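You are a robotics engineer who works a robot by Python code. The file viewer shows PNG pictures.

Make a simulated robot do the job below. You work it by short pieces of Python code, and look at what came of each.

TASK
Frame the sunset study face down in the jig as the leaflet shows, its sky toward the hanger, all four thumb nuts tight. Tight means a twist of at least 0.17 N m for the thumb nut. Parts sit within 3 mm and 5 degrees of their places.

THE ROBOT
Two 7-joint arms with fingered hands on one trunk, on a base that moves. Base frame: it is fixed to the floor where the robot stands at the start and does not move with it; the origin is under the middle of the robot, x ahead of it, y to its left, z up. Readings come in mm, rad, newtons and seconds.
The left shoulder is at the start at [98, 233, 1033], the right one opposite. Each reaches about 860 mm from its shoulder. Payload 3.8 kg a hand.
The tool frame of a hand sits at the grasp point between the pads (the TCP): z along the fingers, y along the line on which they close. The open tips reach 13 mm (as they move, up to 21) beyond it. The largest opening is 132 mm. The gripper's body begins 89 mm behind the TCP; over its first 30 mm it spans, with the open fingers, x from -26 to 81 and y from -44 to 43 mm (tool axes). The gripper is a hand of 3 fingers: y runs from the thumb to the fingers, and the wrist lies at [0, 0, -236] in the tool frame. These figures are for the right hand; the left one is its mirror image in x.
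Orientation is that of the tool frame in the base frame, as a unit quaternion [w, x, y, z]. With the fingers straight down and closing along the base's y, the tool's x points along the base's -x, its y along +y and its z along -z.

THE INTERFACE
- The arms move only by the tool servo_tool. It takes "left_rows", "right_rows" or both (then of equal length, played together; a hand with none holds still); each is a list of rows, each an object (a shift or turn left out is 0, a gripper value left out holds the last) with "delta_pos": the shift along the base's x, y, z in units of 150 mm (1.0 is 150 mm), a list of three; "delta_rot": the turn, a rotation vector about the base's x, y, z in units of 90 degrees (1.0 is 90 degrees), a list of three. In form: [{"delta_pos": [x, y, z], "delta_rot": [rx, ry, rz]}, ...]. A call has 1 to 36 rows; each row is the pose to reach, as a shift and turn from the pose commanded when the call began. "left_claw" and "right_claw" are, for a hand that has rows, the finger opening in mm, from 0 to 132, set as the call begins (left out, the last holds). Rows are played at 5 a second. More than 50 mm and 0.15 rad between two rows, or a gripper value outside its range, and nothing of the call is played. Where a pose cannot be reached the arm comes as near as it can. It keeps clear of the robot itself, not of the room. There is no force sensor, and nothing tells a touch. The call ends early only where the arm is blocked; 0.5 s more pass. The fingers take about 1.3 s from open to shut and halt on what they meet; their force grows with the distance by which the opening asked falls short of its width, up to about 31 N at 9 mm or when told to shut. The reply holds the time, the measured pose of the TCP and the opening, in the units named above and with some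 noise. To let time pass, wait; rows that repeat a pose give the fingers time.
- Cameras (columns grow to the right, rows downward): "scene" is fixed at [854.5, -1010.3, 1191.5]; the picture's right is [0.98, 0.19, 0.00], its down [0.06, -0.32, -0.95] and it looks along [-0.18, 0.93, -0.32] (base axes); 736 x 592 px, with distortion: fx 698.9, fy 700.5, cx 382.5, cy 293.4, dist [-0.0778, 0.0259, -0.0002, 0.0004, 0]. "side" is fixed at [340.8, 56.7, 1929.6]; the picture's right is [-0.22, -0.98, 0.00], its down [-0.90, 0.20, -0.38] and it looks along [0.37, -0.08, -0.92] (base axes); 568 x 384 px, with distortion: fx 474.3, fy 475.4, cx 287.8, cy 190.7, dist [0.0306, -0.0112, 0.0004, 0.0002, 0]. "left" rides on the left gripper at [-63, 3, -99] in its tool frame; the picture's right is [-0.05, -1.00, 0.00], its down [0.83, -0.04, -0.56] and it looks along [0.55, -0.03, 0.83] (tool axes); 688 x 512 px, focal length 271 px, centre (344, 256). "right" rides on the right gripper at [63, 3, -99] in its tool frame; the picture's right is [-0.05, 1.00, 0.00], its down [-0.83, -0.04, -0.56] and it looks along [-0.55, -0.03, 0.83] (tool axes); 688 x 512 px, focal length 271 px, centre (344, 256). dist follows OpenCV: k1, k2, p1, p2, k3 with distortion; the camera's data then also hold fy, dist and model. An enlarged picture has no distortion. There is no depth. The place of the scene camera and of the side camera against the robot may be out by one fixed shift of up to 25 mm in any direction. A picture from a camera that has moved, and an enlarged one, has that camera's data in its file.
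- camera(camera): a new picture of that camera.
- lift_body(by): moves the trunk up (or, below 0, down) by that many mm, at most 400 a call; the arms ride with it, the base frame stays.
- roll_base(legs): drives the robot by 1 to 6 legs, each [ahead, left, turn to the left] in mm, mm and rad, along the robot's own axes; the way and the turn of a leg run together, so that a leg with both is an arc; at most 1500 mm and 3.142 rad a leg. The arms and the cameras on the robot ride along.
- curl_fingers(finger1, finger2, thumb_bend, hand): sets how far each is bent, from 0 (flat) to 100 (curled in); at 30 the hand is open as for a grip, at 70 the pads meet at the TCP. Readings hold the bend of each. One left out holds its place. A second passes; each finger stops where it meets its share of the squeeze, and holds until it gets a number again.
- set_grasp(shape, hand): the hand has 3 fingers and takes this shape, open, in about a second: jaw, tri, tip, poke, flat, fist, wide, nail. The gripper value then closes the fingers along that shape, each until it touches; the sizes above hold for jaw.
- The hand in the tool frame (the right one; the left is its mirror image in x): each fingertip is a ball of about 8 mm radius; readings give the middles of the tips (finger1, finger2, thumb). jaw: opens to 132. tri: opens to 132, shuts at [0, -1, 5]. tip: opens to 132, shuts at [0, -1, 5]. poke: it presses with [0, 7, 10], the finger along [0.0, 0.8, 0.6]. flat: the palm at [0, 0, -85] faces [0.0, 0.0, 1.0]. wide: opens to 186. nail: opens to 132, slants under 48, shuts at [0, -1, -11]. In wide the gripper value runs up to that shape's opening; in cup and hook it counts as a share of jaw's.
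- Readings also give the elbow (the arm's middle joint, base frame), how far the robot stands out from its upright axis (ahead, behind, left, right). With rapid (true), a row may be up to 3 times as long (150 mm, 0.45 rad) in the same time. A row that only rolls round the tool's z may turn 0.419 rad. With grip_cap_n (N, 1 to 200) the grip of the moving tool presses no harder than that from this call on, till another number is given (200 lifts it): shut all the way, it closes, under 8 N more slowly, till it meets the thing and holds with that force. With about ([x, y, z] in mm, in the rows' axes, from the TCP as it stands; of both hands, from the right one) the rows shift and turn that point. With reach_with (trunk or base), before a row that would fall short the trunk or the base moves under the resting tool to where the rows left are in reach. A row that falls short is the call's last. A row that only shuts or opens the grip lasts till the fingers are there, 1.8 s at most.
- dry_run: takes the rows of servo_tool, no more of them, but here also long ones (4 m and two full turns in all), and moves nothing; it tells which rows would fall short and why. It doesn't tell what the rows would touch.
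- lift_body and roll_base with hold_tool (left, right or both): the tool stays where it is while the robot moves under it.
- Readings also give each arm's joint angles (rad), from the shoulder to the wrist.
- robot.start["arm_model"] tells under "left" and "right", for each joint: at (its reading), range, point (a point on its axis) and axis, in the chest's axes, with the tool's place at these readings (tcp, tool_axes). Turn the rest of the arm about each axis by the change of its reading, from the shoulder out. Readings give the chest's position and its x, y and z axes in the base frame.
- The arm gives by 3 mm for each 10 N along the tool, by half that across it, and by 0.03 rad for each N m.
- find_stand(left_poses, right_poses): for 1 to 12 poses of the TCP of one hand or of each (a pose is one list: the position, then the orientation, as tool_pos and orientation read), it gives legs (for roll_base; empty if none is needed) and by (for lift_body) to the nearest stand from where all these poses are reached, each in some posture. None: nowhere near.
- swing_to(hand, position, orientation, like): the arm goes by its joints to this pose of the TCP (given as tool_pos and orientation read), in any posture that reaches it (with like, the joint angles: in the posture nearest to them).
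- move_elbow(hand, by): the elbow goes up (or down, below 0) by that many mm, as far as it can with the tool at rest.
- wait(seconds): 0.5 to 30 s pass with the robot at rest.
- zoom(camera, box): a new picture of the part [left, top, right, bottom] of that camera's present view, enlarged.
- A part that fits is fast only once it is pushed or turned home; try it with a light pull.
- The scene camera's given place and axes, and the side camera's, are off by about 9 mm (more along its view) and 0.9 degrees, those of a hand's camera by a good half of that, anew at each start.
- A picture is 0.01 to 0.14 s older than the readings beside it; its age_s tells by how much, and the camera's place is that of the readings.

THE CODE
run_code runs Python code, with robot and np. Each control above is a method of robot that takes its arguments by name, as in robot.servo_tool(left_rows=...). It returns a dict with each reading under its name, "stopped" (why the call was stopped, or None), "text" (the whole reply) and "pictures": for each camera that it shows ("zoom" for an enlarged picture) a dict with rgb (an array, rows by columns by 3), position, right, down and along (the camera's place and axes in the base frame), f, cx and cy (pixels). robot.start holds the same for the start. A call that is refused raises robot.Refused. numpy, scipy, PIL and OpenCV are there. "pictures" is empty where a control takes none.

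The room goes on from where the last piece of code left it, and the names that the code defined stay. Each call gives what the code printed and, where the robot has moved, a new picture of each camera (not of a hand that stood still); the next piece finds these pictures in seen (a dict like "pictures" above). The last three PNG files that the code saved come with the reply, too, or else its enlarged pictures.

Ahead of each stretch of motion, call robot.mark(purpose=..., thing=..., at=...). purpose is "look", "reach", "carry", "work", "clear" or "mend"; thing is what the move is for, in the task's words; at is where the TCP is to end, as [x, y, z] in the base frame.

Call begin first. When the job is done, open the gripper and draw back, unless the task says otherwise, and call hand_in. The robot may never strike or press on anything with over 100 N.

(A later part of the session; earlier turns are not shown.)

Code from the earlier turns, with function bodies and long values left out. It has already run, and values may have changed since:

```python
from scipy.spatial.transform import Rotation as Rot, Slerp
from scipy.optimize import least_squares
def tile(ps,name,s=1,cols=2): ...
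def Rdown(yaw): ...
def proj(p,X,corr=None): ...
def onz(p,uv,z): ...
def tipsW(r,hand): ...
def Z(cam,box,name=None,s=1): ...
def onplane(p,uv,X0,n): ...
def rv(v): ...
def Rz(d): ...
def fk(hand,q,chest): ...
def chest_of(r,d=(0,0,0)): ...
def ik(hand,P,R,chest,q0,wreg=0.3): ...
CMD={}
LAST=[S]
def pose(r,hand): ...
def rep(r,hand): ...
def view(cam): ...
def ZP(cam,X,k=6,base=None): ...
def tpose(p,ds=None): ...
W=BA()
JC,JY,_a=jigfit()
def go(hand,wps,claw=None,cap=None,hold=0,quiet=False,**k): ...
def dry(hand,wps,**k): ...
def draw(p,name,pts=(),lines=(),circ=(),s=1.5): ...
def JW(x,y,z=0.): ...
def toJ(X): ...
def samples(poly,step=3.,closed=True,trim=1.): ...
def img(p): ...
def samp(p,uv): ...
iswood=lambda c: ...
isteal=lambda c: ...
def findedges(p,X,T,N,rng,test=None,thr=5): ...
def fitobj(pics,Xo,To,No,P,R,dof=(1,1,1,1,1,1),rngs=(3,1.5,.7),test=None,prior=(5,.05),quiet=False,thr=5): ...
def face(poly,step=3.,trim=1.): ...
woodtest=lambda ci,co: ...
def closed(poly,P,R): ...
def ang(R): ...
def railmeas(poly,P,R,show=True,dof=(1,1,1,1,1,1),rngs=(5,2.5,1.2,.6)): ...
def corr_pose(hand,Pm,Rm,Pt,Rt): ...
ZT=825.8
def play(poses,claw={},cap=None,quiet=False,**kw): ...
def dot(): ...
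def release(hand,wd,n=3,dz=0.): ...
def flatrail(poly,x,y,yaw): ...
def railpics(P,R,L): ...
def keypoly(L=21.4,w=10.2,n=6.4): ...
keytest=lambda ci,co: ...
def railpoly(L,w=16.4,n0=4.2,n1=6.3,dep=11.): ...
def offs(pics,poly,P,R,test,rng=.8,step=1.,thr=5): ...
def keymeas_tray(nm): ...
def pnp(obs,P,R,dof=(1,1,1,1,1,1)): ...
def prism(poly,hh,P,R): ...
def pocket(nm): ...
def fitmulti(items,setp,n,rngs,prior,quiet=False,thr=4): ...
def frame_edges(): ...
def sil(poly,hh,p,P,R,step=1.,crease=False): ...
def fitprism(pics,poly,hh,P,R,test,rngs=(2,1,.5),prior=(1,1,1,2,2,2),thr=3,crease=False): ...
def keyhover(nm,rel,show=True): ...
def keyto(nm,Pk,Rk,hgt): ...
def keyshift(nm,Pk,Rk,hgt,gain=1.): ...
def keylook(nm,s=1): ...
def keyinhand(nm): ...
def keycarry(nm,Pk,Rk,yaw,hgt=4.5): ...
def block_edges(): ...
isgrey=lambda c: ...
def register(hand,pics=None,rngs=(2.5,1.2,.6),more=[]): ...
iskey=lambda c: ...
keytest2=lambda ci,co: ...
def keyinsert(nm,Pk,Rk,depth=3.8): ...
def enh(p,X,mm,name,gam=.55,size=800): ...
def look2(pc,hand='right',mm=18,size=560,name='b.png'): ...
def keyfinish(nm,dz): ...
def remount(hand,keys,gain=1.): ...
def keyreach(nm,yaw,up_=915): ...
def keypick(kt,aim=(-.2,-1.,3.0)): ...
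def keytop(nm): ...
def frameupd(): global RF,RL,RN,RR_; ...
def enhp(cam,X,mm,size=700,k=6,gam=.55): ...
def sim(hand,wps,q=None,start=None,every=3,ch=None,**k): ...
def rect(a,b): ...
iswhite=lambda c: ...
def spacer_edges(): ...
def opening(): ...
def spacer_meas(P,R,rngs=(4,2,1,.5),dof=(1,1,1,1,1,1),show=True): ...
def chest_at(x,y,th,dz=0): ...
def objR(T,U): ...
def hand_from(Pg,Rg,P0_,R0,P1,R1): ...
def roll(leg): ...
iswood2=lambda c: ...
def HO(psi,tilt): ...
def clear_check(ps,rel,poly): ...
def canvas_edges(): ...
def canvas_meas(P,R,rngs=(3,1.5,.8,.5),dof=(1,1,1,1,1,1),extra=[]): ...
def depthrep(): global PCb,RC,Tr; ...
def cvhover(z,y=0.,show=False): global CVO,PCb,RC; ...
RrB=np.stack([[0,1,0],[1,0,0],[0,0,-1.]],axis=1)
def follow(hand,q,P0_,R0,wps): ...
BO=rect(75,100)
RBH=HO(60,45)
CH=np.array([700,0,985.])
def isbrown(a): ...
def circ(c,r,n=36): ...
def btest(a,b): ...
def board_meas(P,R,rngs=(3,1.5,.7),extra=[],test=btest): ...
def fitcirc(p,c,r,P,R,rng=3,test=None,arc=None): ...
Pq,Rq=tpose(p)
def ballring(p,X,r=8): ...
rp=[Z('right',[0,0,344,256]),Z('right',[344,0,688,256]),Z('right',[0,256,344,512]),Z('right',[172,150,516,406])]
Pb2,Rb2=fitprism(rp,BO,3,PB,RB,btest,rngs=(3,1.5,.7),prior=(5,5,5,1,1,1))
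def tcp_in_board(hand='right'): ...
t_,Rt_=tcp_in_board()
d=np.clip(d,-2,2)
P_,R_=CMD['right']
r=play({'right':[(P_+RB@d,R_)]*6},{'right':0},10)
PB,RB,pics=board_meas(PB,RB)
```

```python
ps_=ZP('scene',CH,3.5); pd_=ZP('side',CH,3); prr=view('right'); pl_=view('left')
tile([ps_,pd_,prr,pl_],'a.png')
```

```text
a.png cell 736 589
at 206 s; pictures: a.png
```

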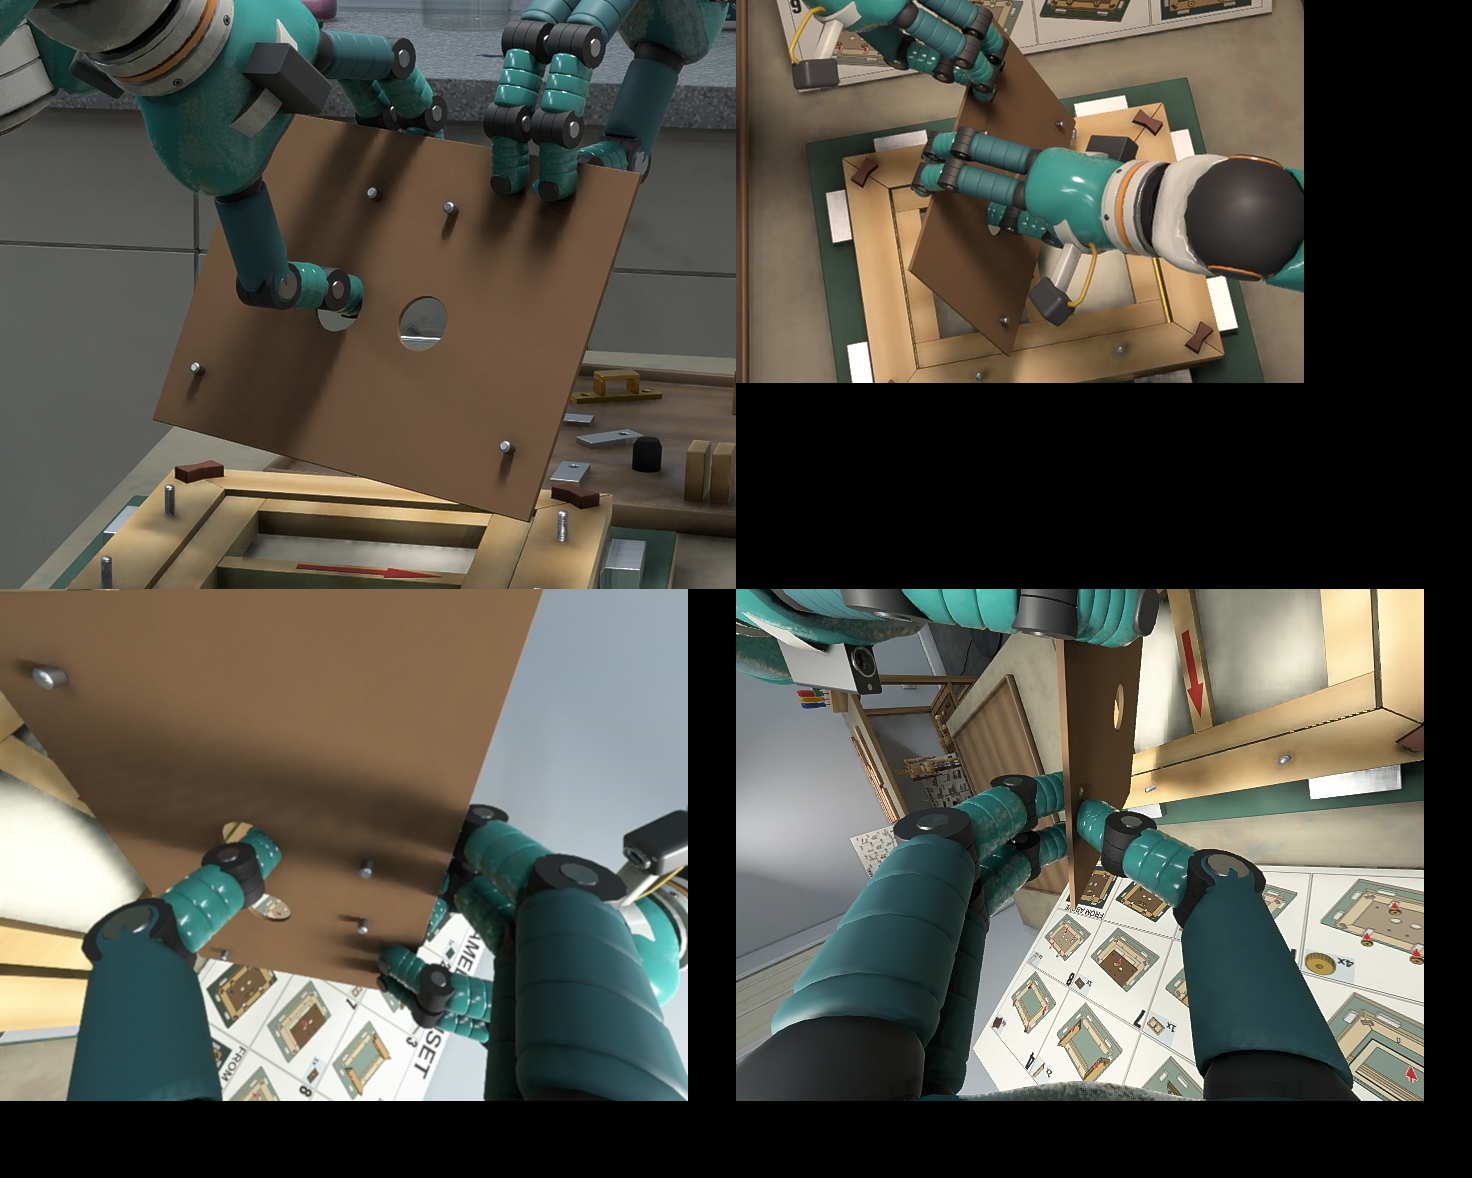

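```python
obs=[(ps_,(641,173),(75,-100,0)),(ps_,(528,520),(-75,-100,0)),(ps_,(153,419),(-75,100,0)),(pd_,(912-736,268),(75,100,0)),(pd_,(1009-736,353),(-75,100,0)),(ps_,(371,191),(45,20,5)),(ps_,(448,206),(45,-20,5)),(ps_,(195,368),(-48,82,5)),(ps_,(504,446),(-48,-82,5))]
PB,RB=pnp(obs,PB,RB)
PB,RB,pics=board_meas(PB,RB); print(PB,np.degrees(Rot.from_matrix(RBH.T@RB).as_rotvec()),offs(pics,BO,PB,RB,btest,rng=2,step=4))
r=LAST[0]; print((tipsW(r,'right')-PB)@RB); print((tipsW(r,'left')-PB)@RB)
Pq,Rq=pose(r,'right'); print('board in right tool',(PB-Pq)@Rq,np.degrees(Rot.from_matrix(RrB@Rq.T@RB).as_rotvec()))
print((PB+BO@RB.T).round())
tile([draw(q,None,lines=[closed(circ((-5,y),12),PB,RB) for y in(22,-22)]+[closed(BO,PB,RB)],s=1) for q in(ps_,pd_,prr,ZP('left',PB+RB@[70,20,0],2))],'a.png')
```

```text
pnp res [0.84 0.63 0.8  0.25 1.85 0.64 0.34 0.97 0.26]
fit scene:230/0.14 scene:271/0.06 scene:206/0.19 scene:164/0.09 side:251/0.09 side:303/0.10 side:233/0.11 side:296/0.09 x [-0.26  1.87 -1.09 -0.13  0.57  1.7 ]
[706.18  12.3  979.56] [  4.37 -19.05  -0.57] [-0.24 -1.53 -0.16  0.15]
[[ 63.47  34.8  -18.08]
 [ 67.31  10.7  -17.18]
 [ -1.05  21.66  -4.6 ]]
[[ 63.13 -43.16   5.03]
 [ 63.42 -66.49   4.32]
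 [ 61.74 -54.79  -8.91]]
board in right tool [-21.19 -37.04   2.16] [  7.57 -10.36  -2.64]
[[ 813.   -5. 1042.]
 [ 635.   85. 1052.]
 [ 599.   30.  917.]
 [ 777.  -60.  907.]]
a.png cell 736 589
at 206 s; pictures: a.png
```

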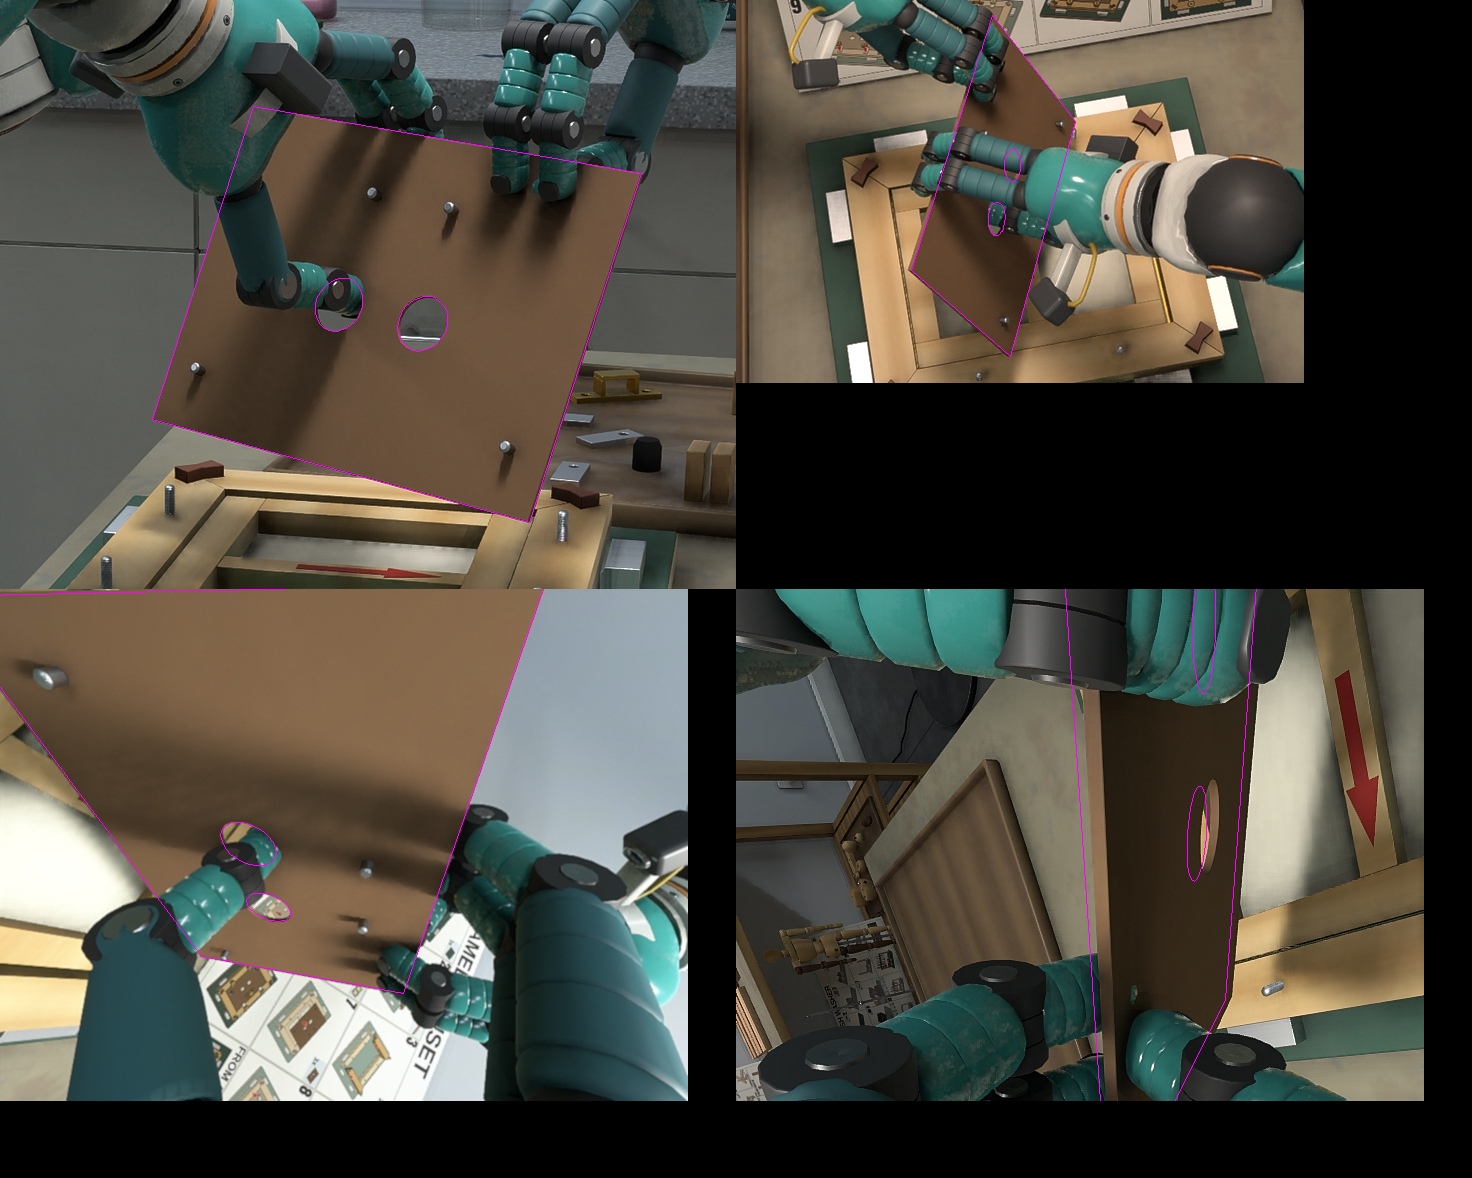

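```python
print({k:np.round(v,1).tolist() for k,v in W.items()})
cl={'c1':(670,258),'c2':(777,295),'c3':(801,369),'c4':(754,403)}
ims=[]
for k,v in cl.items():
    X=np.array([*v,830.]); ims+= [enhp('side',X,38,400,8,1.0),enhp('scene',X,38,400,10,.8)]
tile(ims,'a.png',cols=4)
```

```text
{'bNR': [548.2, -162.4, 838.1], 'bFR': [826.5, -170.3, 838.1], 'bFL': [835.3, 158.6, 838.1], 'bNL': [556.7, 165.7, 838.1], 'N1a': [561.5, -105.6, 850.8], 'N1b': [562.7, -62.0, 850.8], 'N2a': [566.3, 64.4, 850.8], 'N2b': [567.5, 107.9, 850.8], 'F1a': [816.0, -112.3, 850.8], 'F1b': [817.1, -68.8, 850.8], 'F2a': [820.8, 57.6, 850.8], 'F2b': [821.8, 101.3, 850.8], 'R1a': [600.8, -151.9, 850.8], 'R1b': [644.4, -153.1, 850.8], 'R2a': [730.7, -155.4, 850.8], 'R2b': [774.4, -156.6, 850.8], 'L1a': [608.9, 152.3, 850.8], 'L1b': [652.5, 151.2, 850.8], 'L2a': [739.1, 148.8, 850.8], 'L2b': [782.6, 147.8, 850.8], 'Ao1': [657.2, -290.9, 851.8], 'Ai1': [623.3, -323.1, 851.8], 'Ai2': [618.3, -524.6, 851.8], 'Ao2': [650.4, -558.1, 851.8], 'Bo1': [717.1, -308.9, 851.7], 'Bi1': [688.5, -345.6, 851.8], 'Bi2': [707.5, -496.4, 851.8], 'Bo2': [744.1, -524.3, 851.8], 'Co1': [817.9, -307.5, 851.8], 'Ci1': [787.9, -342.7, 851.8], 'Ci2': [804.4, -544.0, 851.8], 'Co2': [839.7, -573.9, 851.8], 'Do1': [913.3, -318.4, 851.8], 'Di1': [943.4, -353.9, 851.7], 'Di2': [930.8, -505.3, 851.8], 'Do2': [895.4, -535.1, 851.8], 'Dbot': [895.7, -535.8, 828.4], 'Cbot': [797.3, -538.9, 828.1], 'As1': [638.4, -369.3, 864.5], 'As2': [635.6, -479.2, 864.5], 'Cs1': [807.3, -387.3, 864.5], 'Cs2': [816.3, -496.7, 864.5], 'spR': [848.7, 258.3, 975.8], 'spL': [875.2, 456.5, 975.8], 'cvRf': [902.9, 251.4, 975.8], 'cvRb': [916.6, 249.7, 975.8], 'cvLf': [928.5, 449.1, 975.8], 'cvLb': [942.4, 447.8, 975.8], 'bdR': [973.0, 241.7, 975.9], 'bdL':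 [998.9, 439.3, 975.9], 'n1': [726.5, 284.3, 840.1], 'n2': [694.8, 346.2, 840.1], 'n3': [708.0, 386.9, 840.1], 'c1': [669.4, 258.1, 830.1], 'c2': [776.5, 296.0, 830.1], 'c3': [800.5, 370.2, 830.1], 'c4': [753.0, 403.7, 830.1], 'bump': [815.7, 313.5, 842.8], 'hang': [773.2, 457.4, 830.1]}
a.png cell 400 400
at 206 s; pictures: a.png
```

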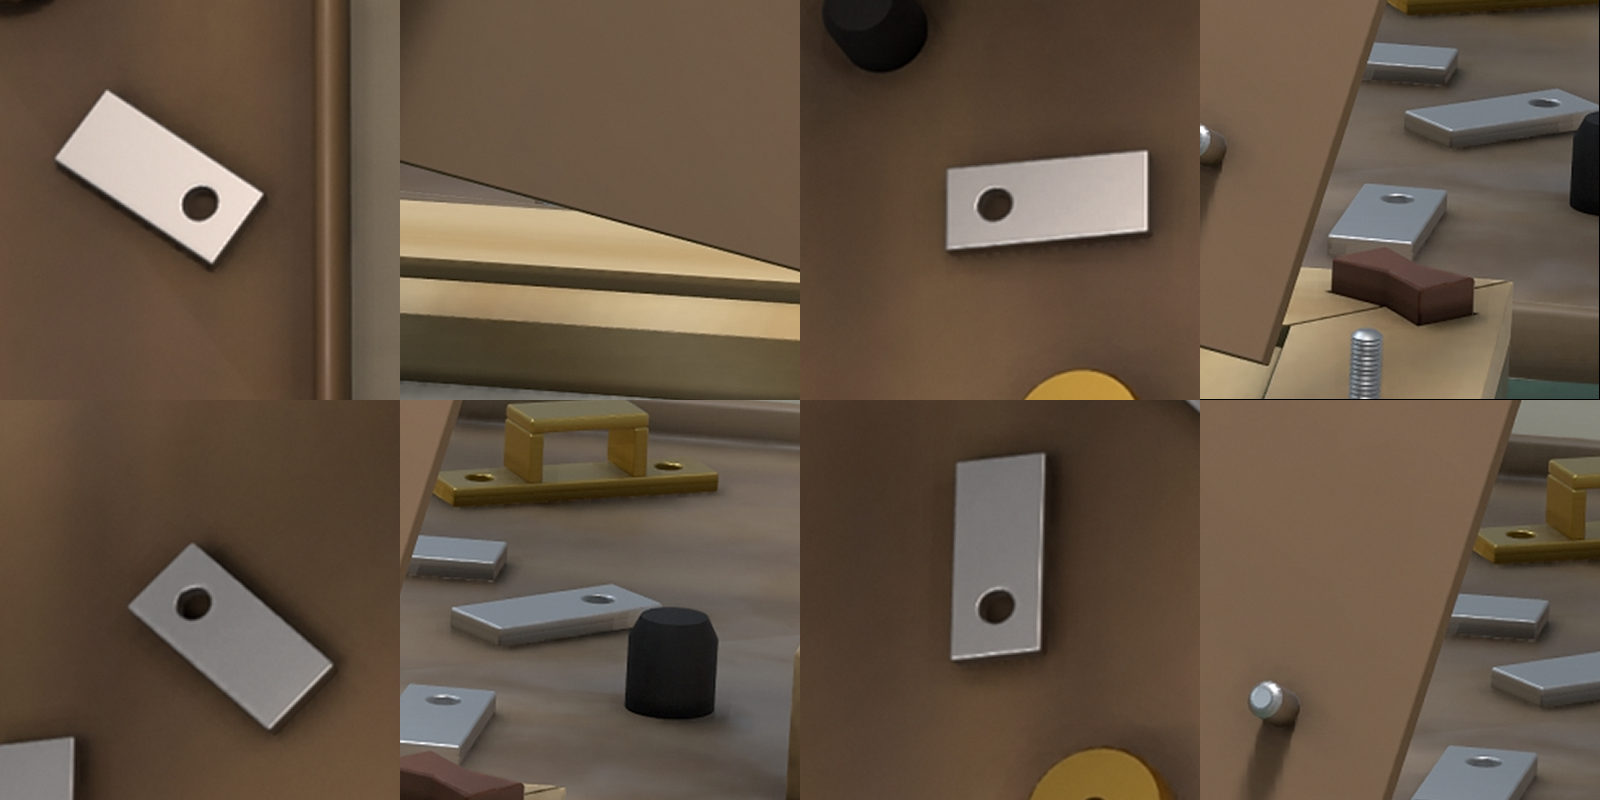

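```python
ZC=ZT+4.0
cor={'c1':[(107,91),(56,157),(211,262),(263,195),(200,203)],'c2':[(348,151),(348,231),(147,249),(147,169),(194,204)],'c3':[(333,264),(270,328),(130,206),(192,143),(193,204)],'c4':[(157,63),(246,53),(240,249),(151,259),(196,205)]}
CL={}
for i,(k,v) in enumerate(cor.items()):
    p=ims[2*i]; Q=np.array([onz(p,uv,ZC) for uv in v]); e=(Q[0]+Q[1]-Q[2]-Q[3])/2; L=np.linalg.norm(e); e/=L
    print(k,Q[4],'len',L,'w',np.linalg.norm(Q[0]-Q[1]),np.linalg.norm(Q[2]-Q[3]),'hole from end',np.dot(Q[4]-(Q[2]+Q[3])/2,e),'heading',np.degrees(np.arctan2(e[1],e[0])))
    CL[k]=(Q[4],Rz(np.degrees(np.arctan2(e[1],e[0]))))
    print('   hole',fitcirc(ZP('side',Q[4],8),(0,0,0),3.4,*CL[k],rng=1.5))
dot()
```

```text
c1 [669.5  258.11 829.8 ] len 36.11407705129301 w 14.877121396534 15.025963732159985 hole from end 8.622474821936434 heading 44.82418439646711
   hole (array([-0.1 ,  0.05,  0.  ]), np.float64(3.2603797179427523), 48, np.float64(0.010448357232418994))
c2 [776.54 296.2  829.8 ] len 36.539415320001126 w 15.497369982927676 15.481953481964833 hole from end 8.535003542829164 heading -96.92843564847777
   hole (array([ 0.16, -0.18,  0.  ]), np.float64(3.170045478994592), 48, np.float64(0.016734043377166996))
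c3 [800.59 370.35 829.8 ] len 36.34254744185235 w 15.430211022432117 15.30521184414396 hole from end 8.581125211691205 heading -141.5007348108808
   hole (array([0.14, 0.11, 0.  ]), np.float64(3.0613193050953793), 48, np.float64(0.019325205941372218))
c4 [753.3  403.82 829.8 ] len 36.52151984384393 w 15.779100832866614 15.58705532566937 hole from end 9.06698845641165 heading -5.839750803031306
   hole (array([-0.39, -0.15,  0.  ]), np.float64(3.1071761337385015), 48, np.float64(0.025368387607540788))
at 206 s; pictures: dot.png
```

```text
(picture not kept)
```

```python
for k in CL:
    c,r_,_,_=fitcirc(ZP('side',CL[k][0],8),(0,0,0),3.2,*CL[k],rng=1.2); CL[k]=(CL[k][0]+CL[k][1]@c,CL[k][1])
CLO=np.array([[-8.6,-7.8,0],[27.9,-7.8,0],[27.9,7.8,0],[-8.6,7.8,0]])
def clip_tool(hand,P,R,z):
    hd=ang(R)[0]; Q=P+R@[9.65,0,0]; return np.array([Q[0],Q[1],z]),Rdown(hd-90 if hand=='left' else hd+90)
Ph,Rh=clip_tool('left',*CL['c4'],880)
P_,R_=CMD['left']; u=(-R_[:,2]+RB[:,0]); u/=np.linalg.norm(u)
wp=[(P_+u*38,R_,18),(np.array([790,170,1055.]),Slerp([0,1],Rot.from_matrix([R_,Rh]))(0.4).as_matrix()),(Ph+[0,-25,55],Rh),(Ph,Rh,22)]
sim('left',wp,blend=35)
robot.mark(purpose='clear',thing='backboard',at=(P_+u*38).tolist())
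release('left',32,3)
robot.mark(purpose='reach',thing='clip',at=clip_tool('left',*CL['c4'],841)[0].tolist())
r=go('left',wp,blend=35)
rep(r,'right'); print(r['right_fingertips'])
```

```text
0 [ 2.32  1.24 -1.47  1.51 -0.59  1.25  2.12] 0.0 [ 707.3   416.12 1157.42]
3 [ 2.4   1.35 -1.49  1.51 -0.63  1.4   2.17] 0.0 [ 688.84  447.04 1172.31]
6 [ 2.48  1.57 -1.55  1.68 -0.83  1.58  2.3 ] 0.0 [ 649.64  508.73 1173.06]
9 [ 2.46  1.81 -1.6   1.91 -1.05  1.64  2.38] 0.0 [ 604.2   564.14 1150.19]
12 [ 2.38  2.   -1.67  2.07 -1.27  1.64  2.37] 0.0 [ 557.99  600.32 1127.99]
15 [ 2.32  2.05 -1.74  2.1  -1.34  1.53  2.32] 0.0 [ 545.11  607.94 1122.09]
open 33.6
t=211.7 left P=[761.6 403.8 879.1] yaw=-96.19 z=[-0.002, -0.002, -1.0] w=30.9 stop=None err=[-0.9   1.07 -0.9 ] rerr=[-0.11  0.12 -0.35]
t=211.7 right P=[ 698.8   40.9 1010.7] yaw=62.48 z=[0.456, 0.667, -0.589] w=6.0 stop=None err=[-0.2  -0.87 -0.27] rerr=[-0.05 -0.    0.15]
[[12.1, 7.2, 3.8], [-11.8, 7.1, 3.8], [0.4, -9.9, 2.0]]
at 212 s; pictures: scene, right, left, side, 1415_zoom.png, 1417_zoom.png, 1419_zoom.png
```

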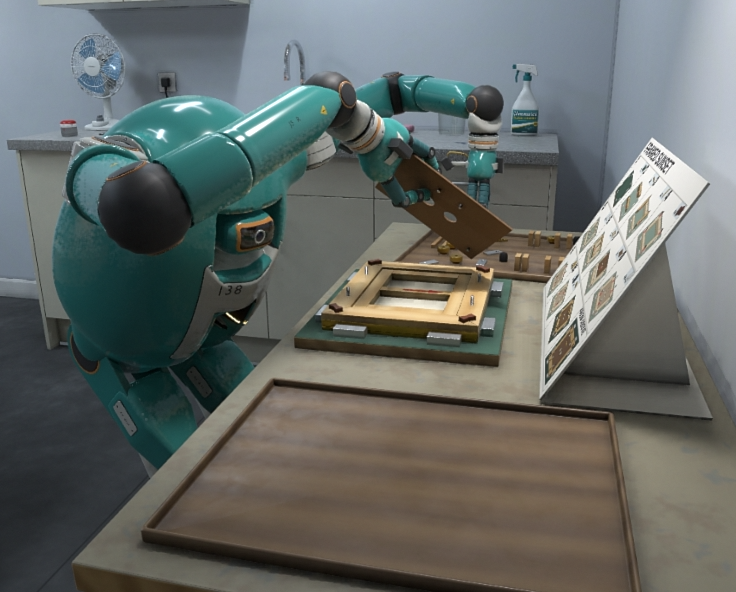

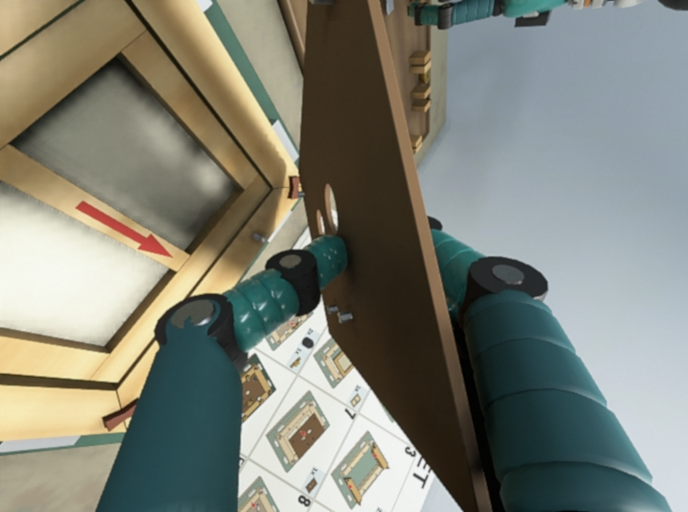

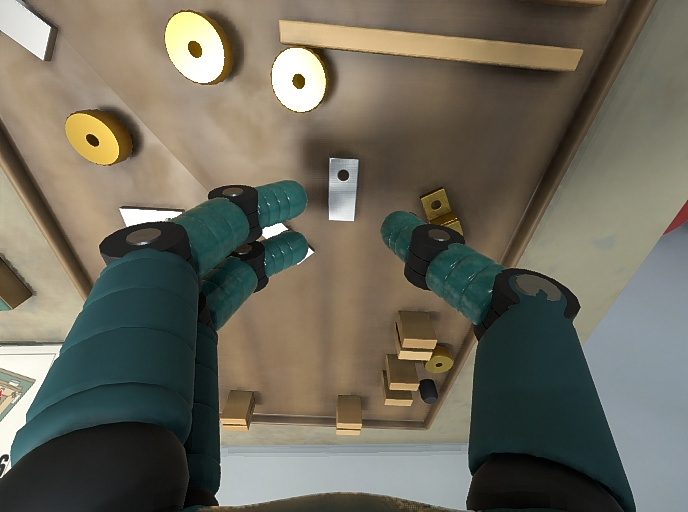

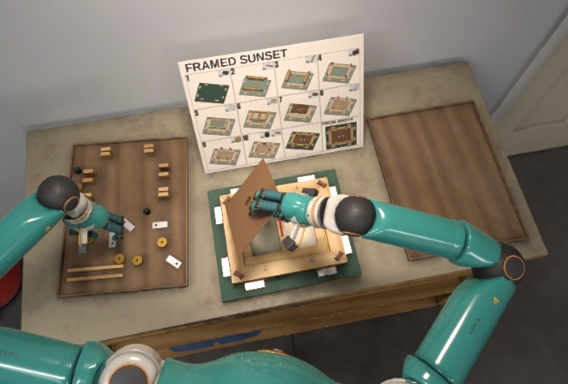

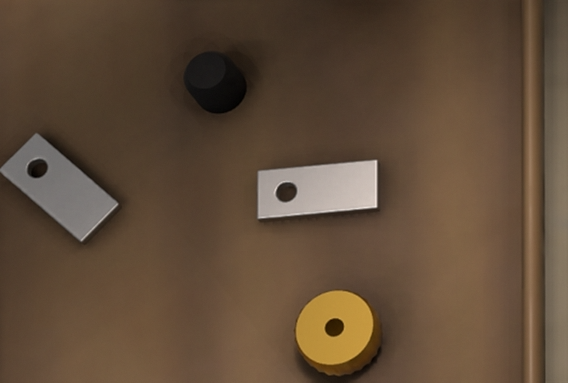

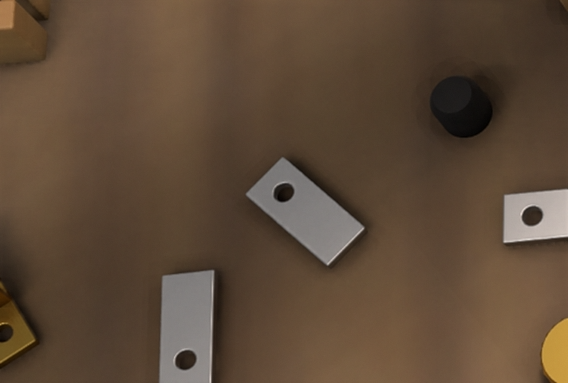

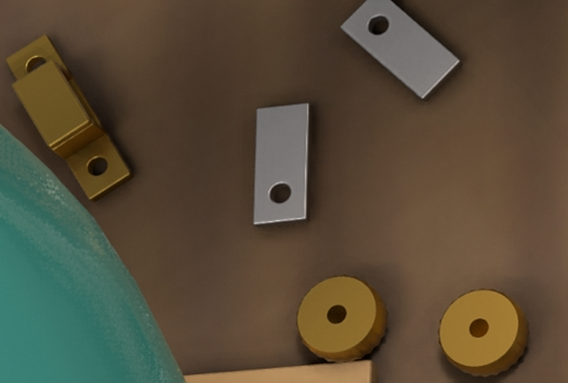

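```python
Xc=np.array([720,50,990.])
ps_=ZP('scene',Xc,3.5); pd_=ZP('side',Xc,3); prr=view('right')
tile([ps_,pd_,prr],'a.png')
```

```text
a.png cell 736 589
at 212 s; pictures: a.png
```

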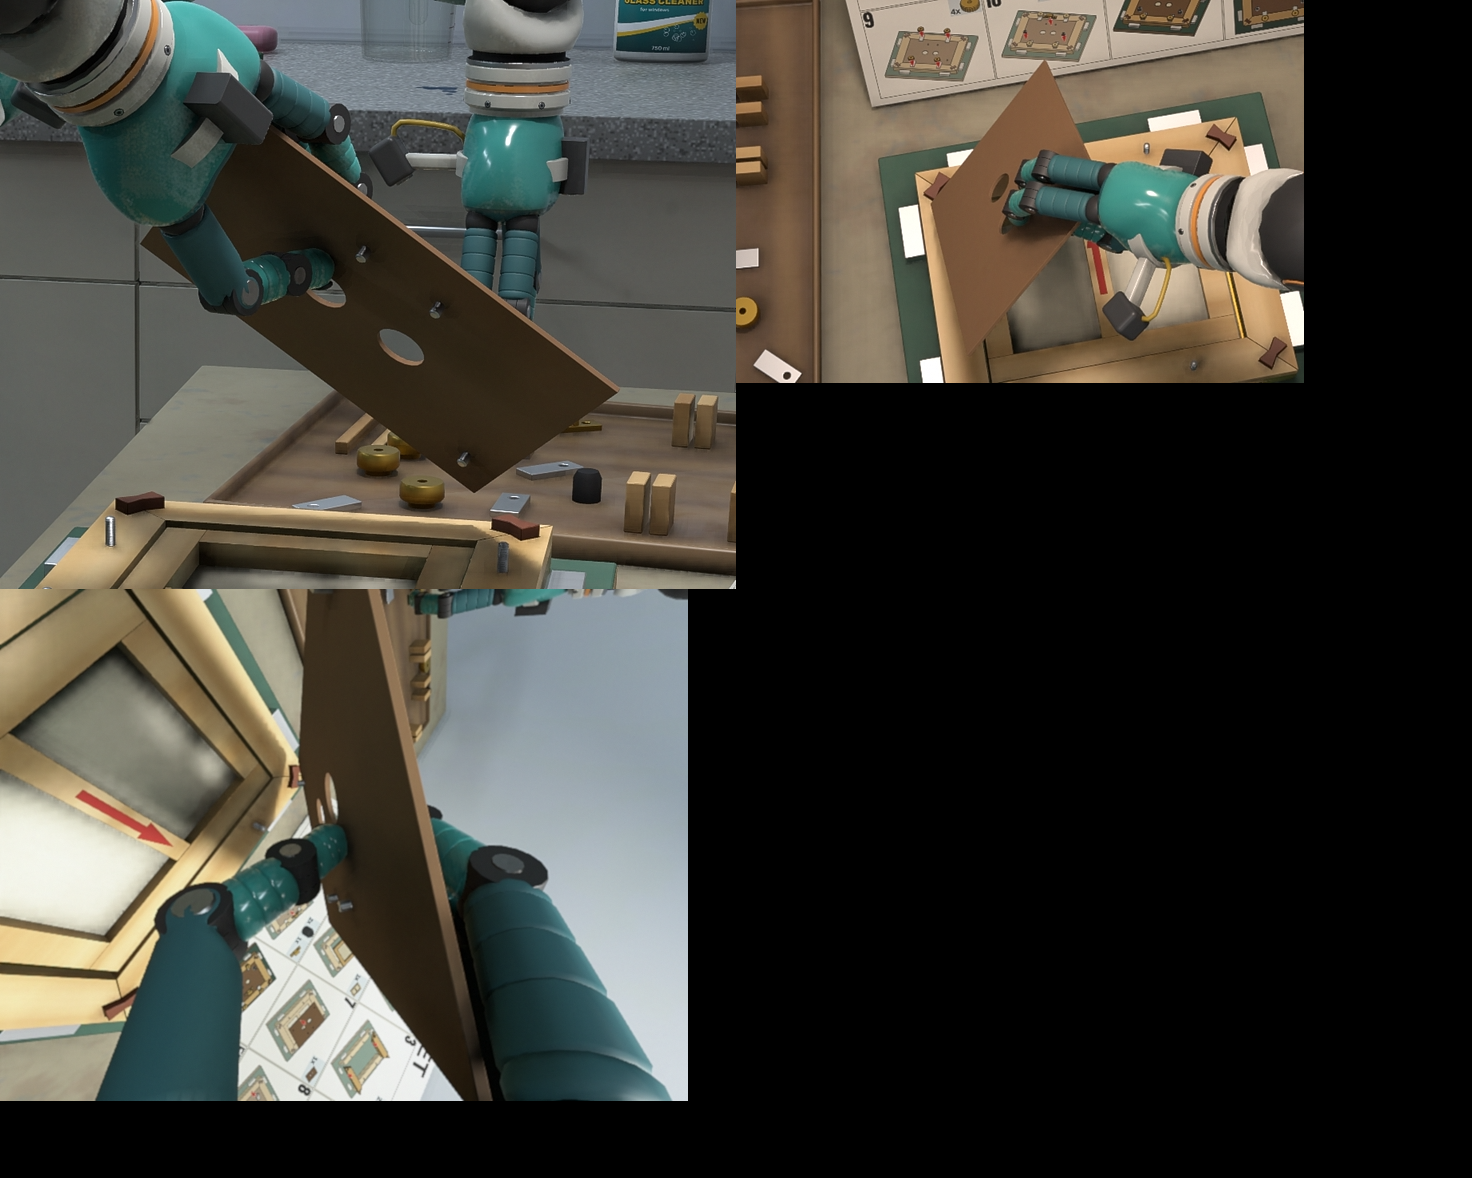

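```python
obs=[(ps_,(617,393),(75,-100,0)),(ps_,(474,491),(-75,-100,0)),(ps_,(141,244),(-75,100,0)),(ps_,(359,257),(45,20,5)),(ps_,(434,314),(45,-20,5)),(ps_,(462,462),(-48,-82,5)),(ps_,(401,346),(-5,-22,0)),(pd_,(1045-736,61),(75,-100,-3)),(pd_,(971-736,352),(75,100,-3)),(pd_,(1000-736,188),(-5,-22,-3))]
Pq,Rq=pose(LAST[0],'right')
R0=objR(-Rq[:,2],-Rq[:,1])
PB,RB=pnp(obs[:8]+obs[9:],Pq+R0@[-20,-22,0],R0)
for X in BO: print(X,proj(pd_,PB+RB@X)+[736,0])
tile([draw(q,None,lines=[closed(circ((-5,y),12),PB,RB) for y in(22,-22)]+[closed(BO,PB,RB)],s=1) for q in(ps_,pd_,prr)],'a.png')
```

```text
pnp res [0.28 0.53 0.61 0.49 0.23 0.24 0.58 0.96 0.73]
[  75. -100.    0.] [1048.26   61.7 ]
[ 75. 100.   0.] [1107.45  194.27]
[-75. 100.   0.] [969.6  356.85]
[ -75. -100.    0.] [932.92 204.55]
a.png cell 736 589
at 212 s; pictures: a.png
```

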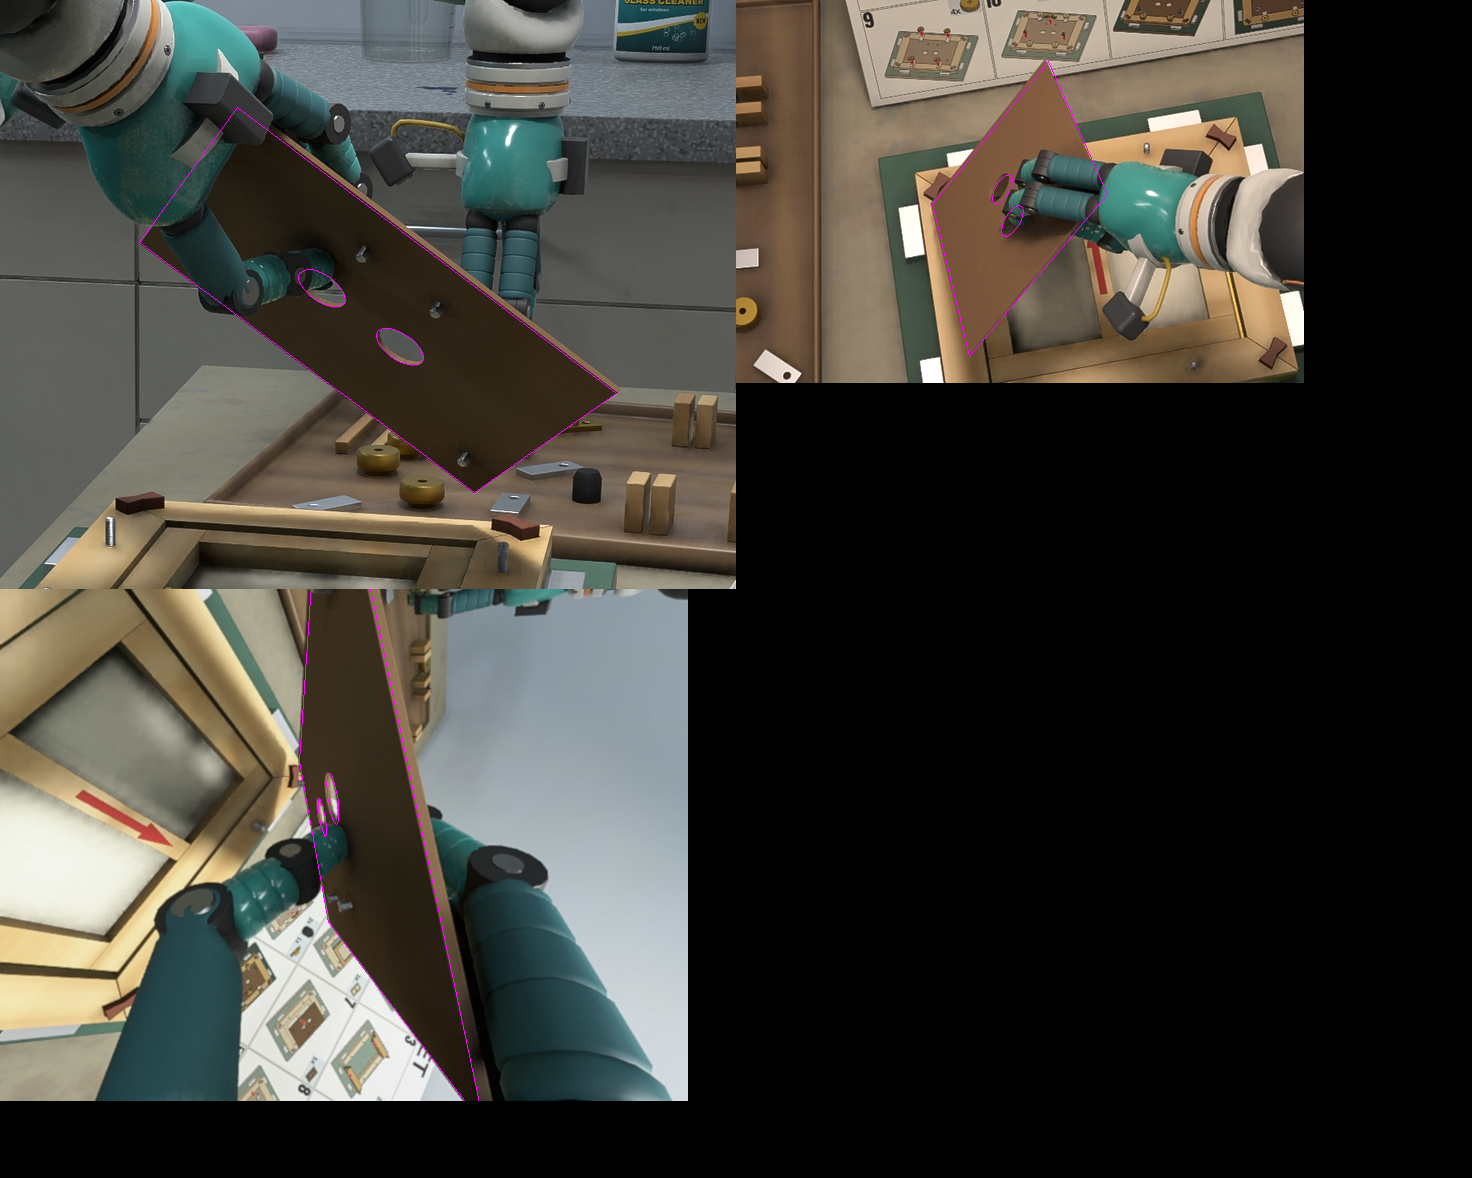

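```python
PB,RB,pics=board_meas(PB,RB,test=lambda a,b:a[0]>a[2]*1.2 and np.abs(a-b).sum()>20 and not isteal(b))
r=LAST[0]; print(PB); print(RB.round(3)); print('tips on board',(tipsW(r,'right')-PB)@RB)
print('tool axes in board',(RB.T@Rq).round(2)); print((PB+BO@RB.T).round()); dot()
```

```text
fit scene:401/0.04 scene:259/0.03 scene:418/0.03 scene:238/0.05 side:158/0.09 side:116/0.41 side:143/0.06 side:159/0.08 x [-0.66 -0.59 -0.89  0.9   0.12 -0.59]
[717.76  55.94 979.28]
[[ 0.43 -0.81 -0.4 ]
 [-0.74 -0.06 -0.67]
 [ 0.51  0.59 -0.63]]
tips on board [[  8.36  40.84  -9.71]
 [ 27.14  26.07 -10.14]
 [ 16.19  31.26   7.01]]
tool axes in board [[-0.79  0.14 -0.6 ]
 [ 0.62  0.22 -0.76]
 [ 0.02 -0.97 -0.26]]
[[ 831.    7.  959.]
 [ 669.   -6. 1076.]
 [ 605.  105.  999.]
 [ 766.  118.  882.]]
at 212 s; pictures: dot.png
```

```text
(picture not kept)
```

```python
ch=chest_of(LAST[0]); qL=np.array(LAST[0]['left_joint angles']); qR=np.array(LAST[0]['right_joint angles'])
Pq,Rq=CMD['right']; relR=((Pq-PB)@RB,RB.T@Rq)
print(relR[0], 'shoulders',fk('left',qL,ch)[2][1],fk('right',qR,ch)[2][1])
def Lrel(Tl,gam,thumb_top=True,depth=7.):
    z=np.array([np.sin(np.radians(gam)),-np.cos(np.radians(gam)),0]); y=np.array([0,0,-1. if thumb_top else 1.]); return np.array([Tl,100-depth,-1.5]),np.stack([np.cross(y,z),y,z],axis=1)
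def Bhang(hd,roll,lean=0):
    return Rz(hd)@rv(np.radians([90-lean,0,0]))@Rz(roll)
for top in (True,False):
  for gam in (0,15,-15):
    rl=Lrel(-25,gam,top)
    for th in (25,):
        Rl=Rz(JY)@rv(np.radians([th,0,0]))@rl[1]; Pl=JW(-25,155,867)
        best=None
        for q7 in (-2,0,2.5):
            q0=qL.copy(); q0[6]=q7; q0[4]=-.6; q0[5]=1.0
            q,e=ik('left',Pl,Rl,ch,q0,wreg=.5); print(top,gam,th,q.round(2),round(e,1),fk('left',q,ch)[2][3].round())
```

```text
[18.71 34.62 -2.88] shoulders [ 418.37  319.46 1047.38] [ 260.54 -121.23 1040.23]
True 0 25 [ 2.05  1.97 -2.    2.43 -0.07  0.33 -1.85] 0.0 [ 563.  601. 1115.]
True 0 25 [ 2.27  1.98 -2.22  2.42 -0.13  0.34 -1.8 ] 0.0 [ 561.  603. 1111.]
True 0 25 [ 2.49  1.88 -2.57  2.51  1.27  0.14  3.  ] 38.3 [ 586.  587. 1117.]
True 15 25 [ 2.54  2.07 -2.57  2.51  0.16  0.09 -2.21] 17.4 [ 540.  615. 1094.]
True 15 25 [ 2.54  2.07 -2.57  2.51  0.15  0.09 -2.2 ] 17.4 [ 540.  615. 1094.]
True 15 25 [ 2.48  1.99 -2.57  2.51  1.22  0.14  3.  ] 20.2 [ 558.  605. 1104.]
True -15 25 [ 1.99  1.84 -1.9   2.22 -0.11  0.68 -1.76] 0.0 [ 601.  580. 1111.]
True -15 25 [ 1.87  1.84 -1.76  2.22 -0.12  0.68 -1.74] 0.0 [ 600.  581. 1108.]
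True -15 25 [ 2.49  1.78 -2.57  2.51  1.29  0.15  3.  ] 79.3 [ 610.  567. 1128.]
False 0 25 [ 0.75  2.   -0.68  2.41 -2.86 -0.35 -2.1 ] 0.0 [ 568.  592. 1133.]
False 0 25 [ 1.95  1.97 -1.9   2.43 -0.04  0.33  1.27] 0.0 [ 564.  601. 1116.]
False 0 25 [ 2.18  1.98 -2.14  2.42 -0.1   0.34  1.32] 0.0 [ 562.  602. 1113.]
False 15 25 [ 0.68  2.06 -0.68  2.51 -1.96 -0.25 -3.  ] 19.7 [ 563.  587. 1151.]
False 15 25 [ 2.54  2.07 -2.57  2.51  0.17  0.09  0.93] 17.3 [ 540.  615. 1094.]
False 15 25 [ 2.54  2.07 -2.57  2.51  0.16  0.09  0.94] 17.3 [ 540.  615. 1094.]
False -15 25 [ 2.49  1.69 -2.57  2.15 -2.86 -0.71 -2.19] 21.4 [ 629.  548. 1136.]
False -15 25 [ 2.07  1.84 -1.98  2.21 -0.1   0.68  1.37] 0.0 [ 601.  579. 1113.]
False -15 25 [ 1.91  1.84 -1.8   2.22 -0.12  0.68  1.4 ] 0.0 [ 600.  581. 1109.]
at 212 s; pictures: none, as the robot has not moved
```

```python
Pq,Rq=tpose(prr)
def jointfit(a,b):
    s=least_squares(lambda x:np.concatenate([proj(prr,Pq+Rq@[x[2],x[0],x[1]])-a,(proj(ps_,Pq+Rq@[-x[2],x[0],x[1]])-b)*.5]),[-30,-20,10]); return s.x,s.fun
print(jointfit(np.array([290,262]),np.array([299,275])))
print(jointfit(np.array([190,315]),np.array([250,293])))
print((onplane(prr,(508,277),Pq+Rq@[23,0,0],Rq[:,0])-Pq)@Rq)
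pl_=view('left'); Pl,Rl=tpose(pl_)
for uv,x in(((438,238),-10),((535,287),-11),((232,192),-22),((145,237),-23)): print((onplane(pl_,uv,Pl+Rl@[x,0,0],Rl[:,0])-Pl)@Rl)
tile([enhp('scene',Pq+Rq@[0,-25,-15],55,700,8,.7),enhp('scene',Pl+Rl@[0,0,-20],65,700,8,.7)],'a.png')
```

```text
(array([-19.99, -16.96,  10.04]), array([ 0.1 , -0.46, -1.16, -0.15]))
(array([-42.11, -43.29,  12.06]), array([-0.02, -0.41, -1.19, -0.52]))
[ 23.    37.39 -45.23]
[-10.   -32.43 -18.74]
[-11.   -50.77 -44.81]
[-22.    37.02 -16.12]
[-23.    45.33 -47.68]
a.png cell 700 700
at 212 s; pictures: a.png
```

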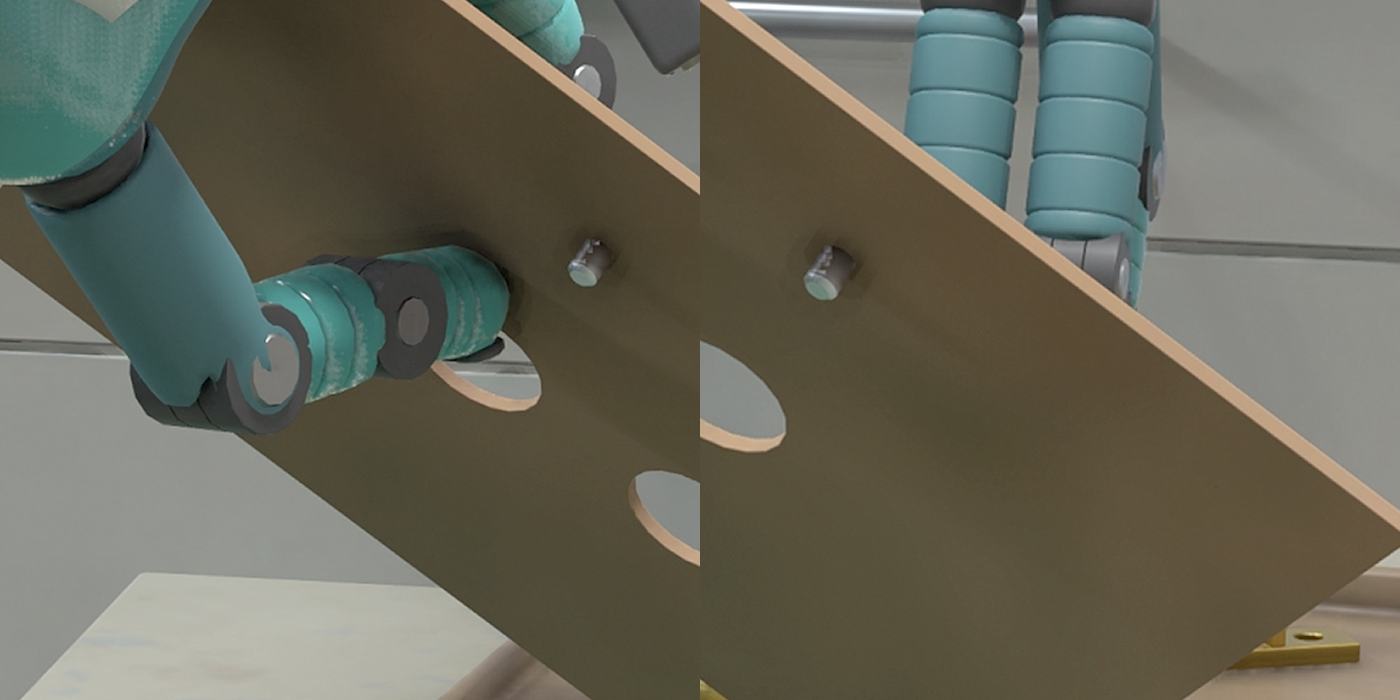

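```python
X=np.array([660,200,835.])
pa=enhp('side',X,80,700,5,1.); pb=enhp('scene',np.array([640,225,835.]),90,700,6,.7)
L=[np.array([[600,y,z],[740,y,z]]) for y,z in((200,836),(220,836),(240,836))]
tile([draw(pa,None,lines=L,s=1),draw(pb,None,lines=L,s=1)],'a.png')
```

```text
a.png cell 700 700
at 212 s; pictures: a.png
```

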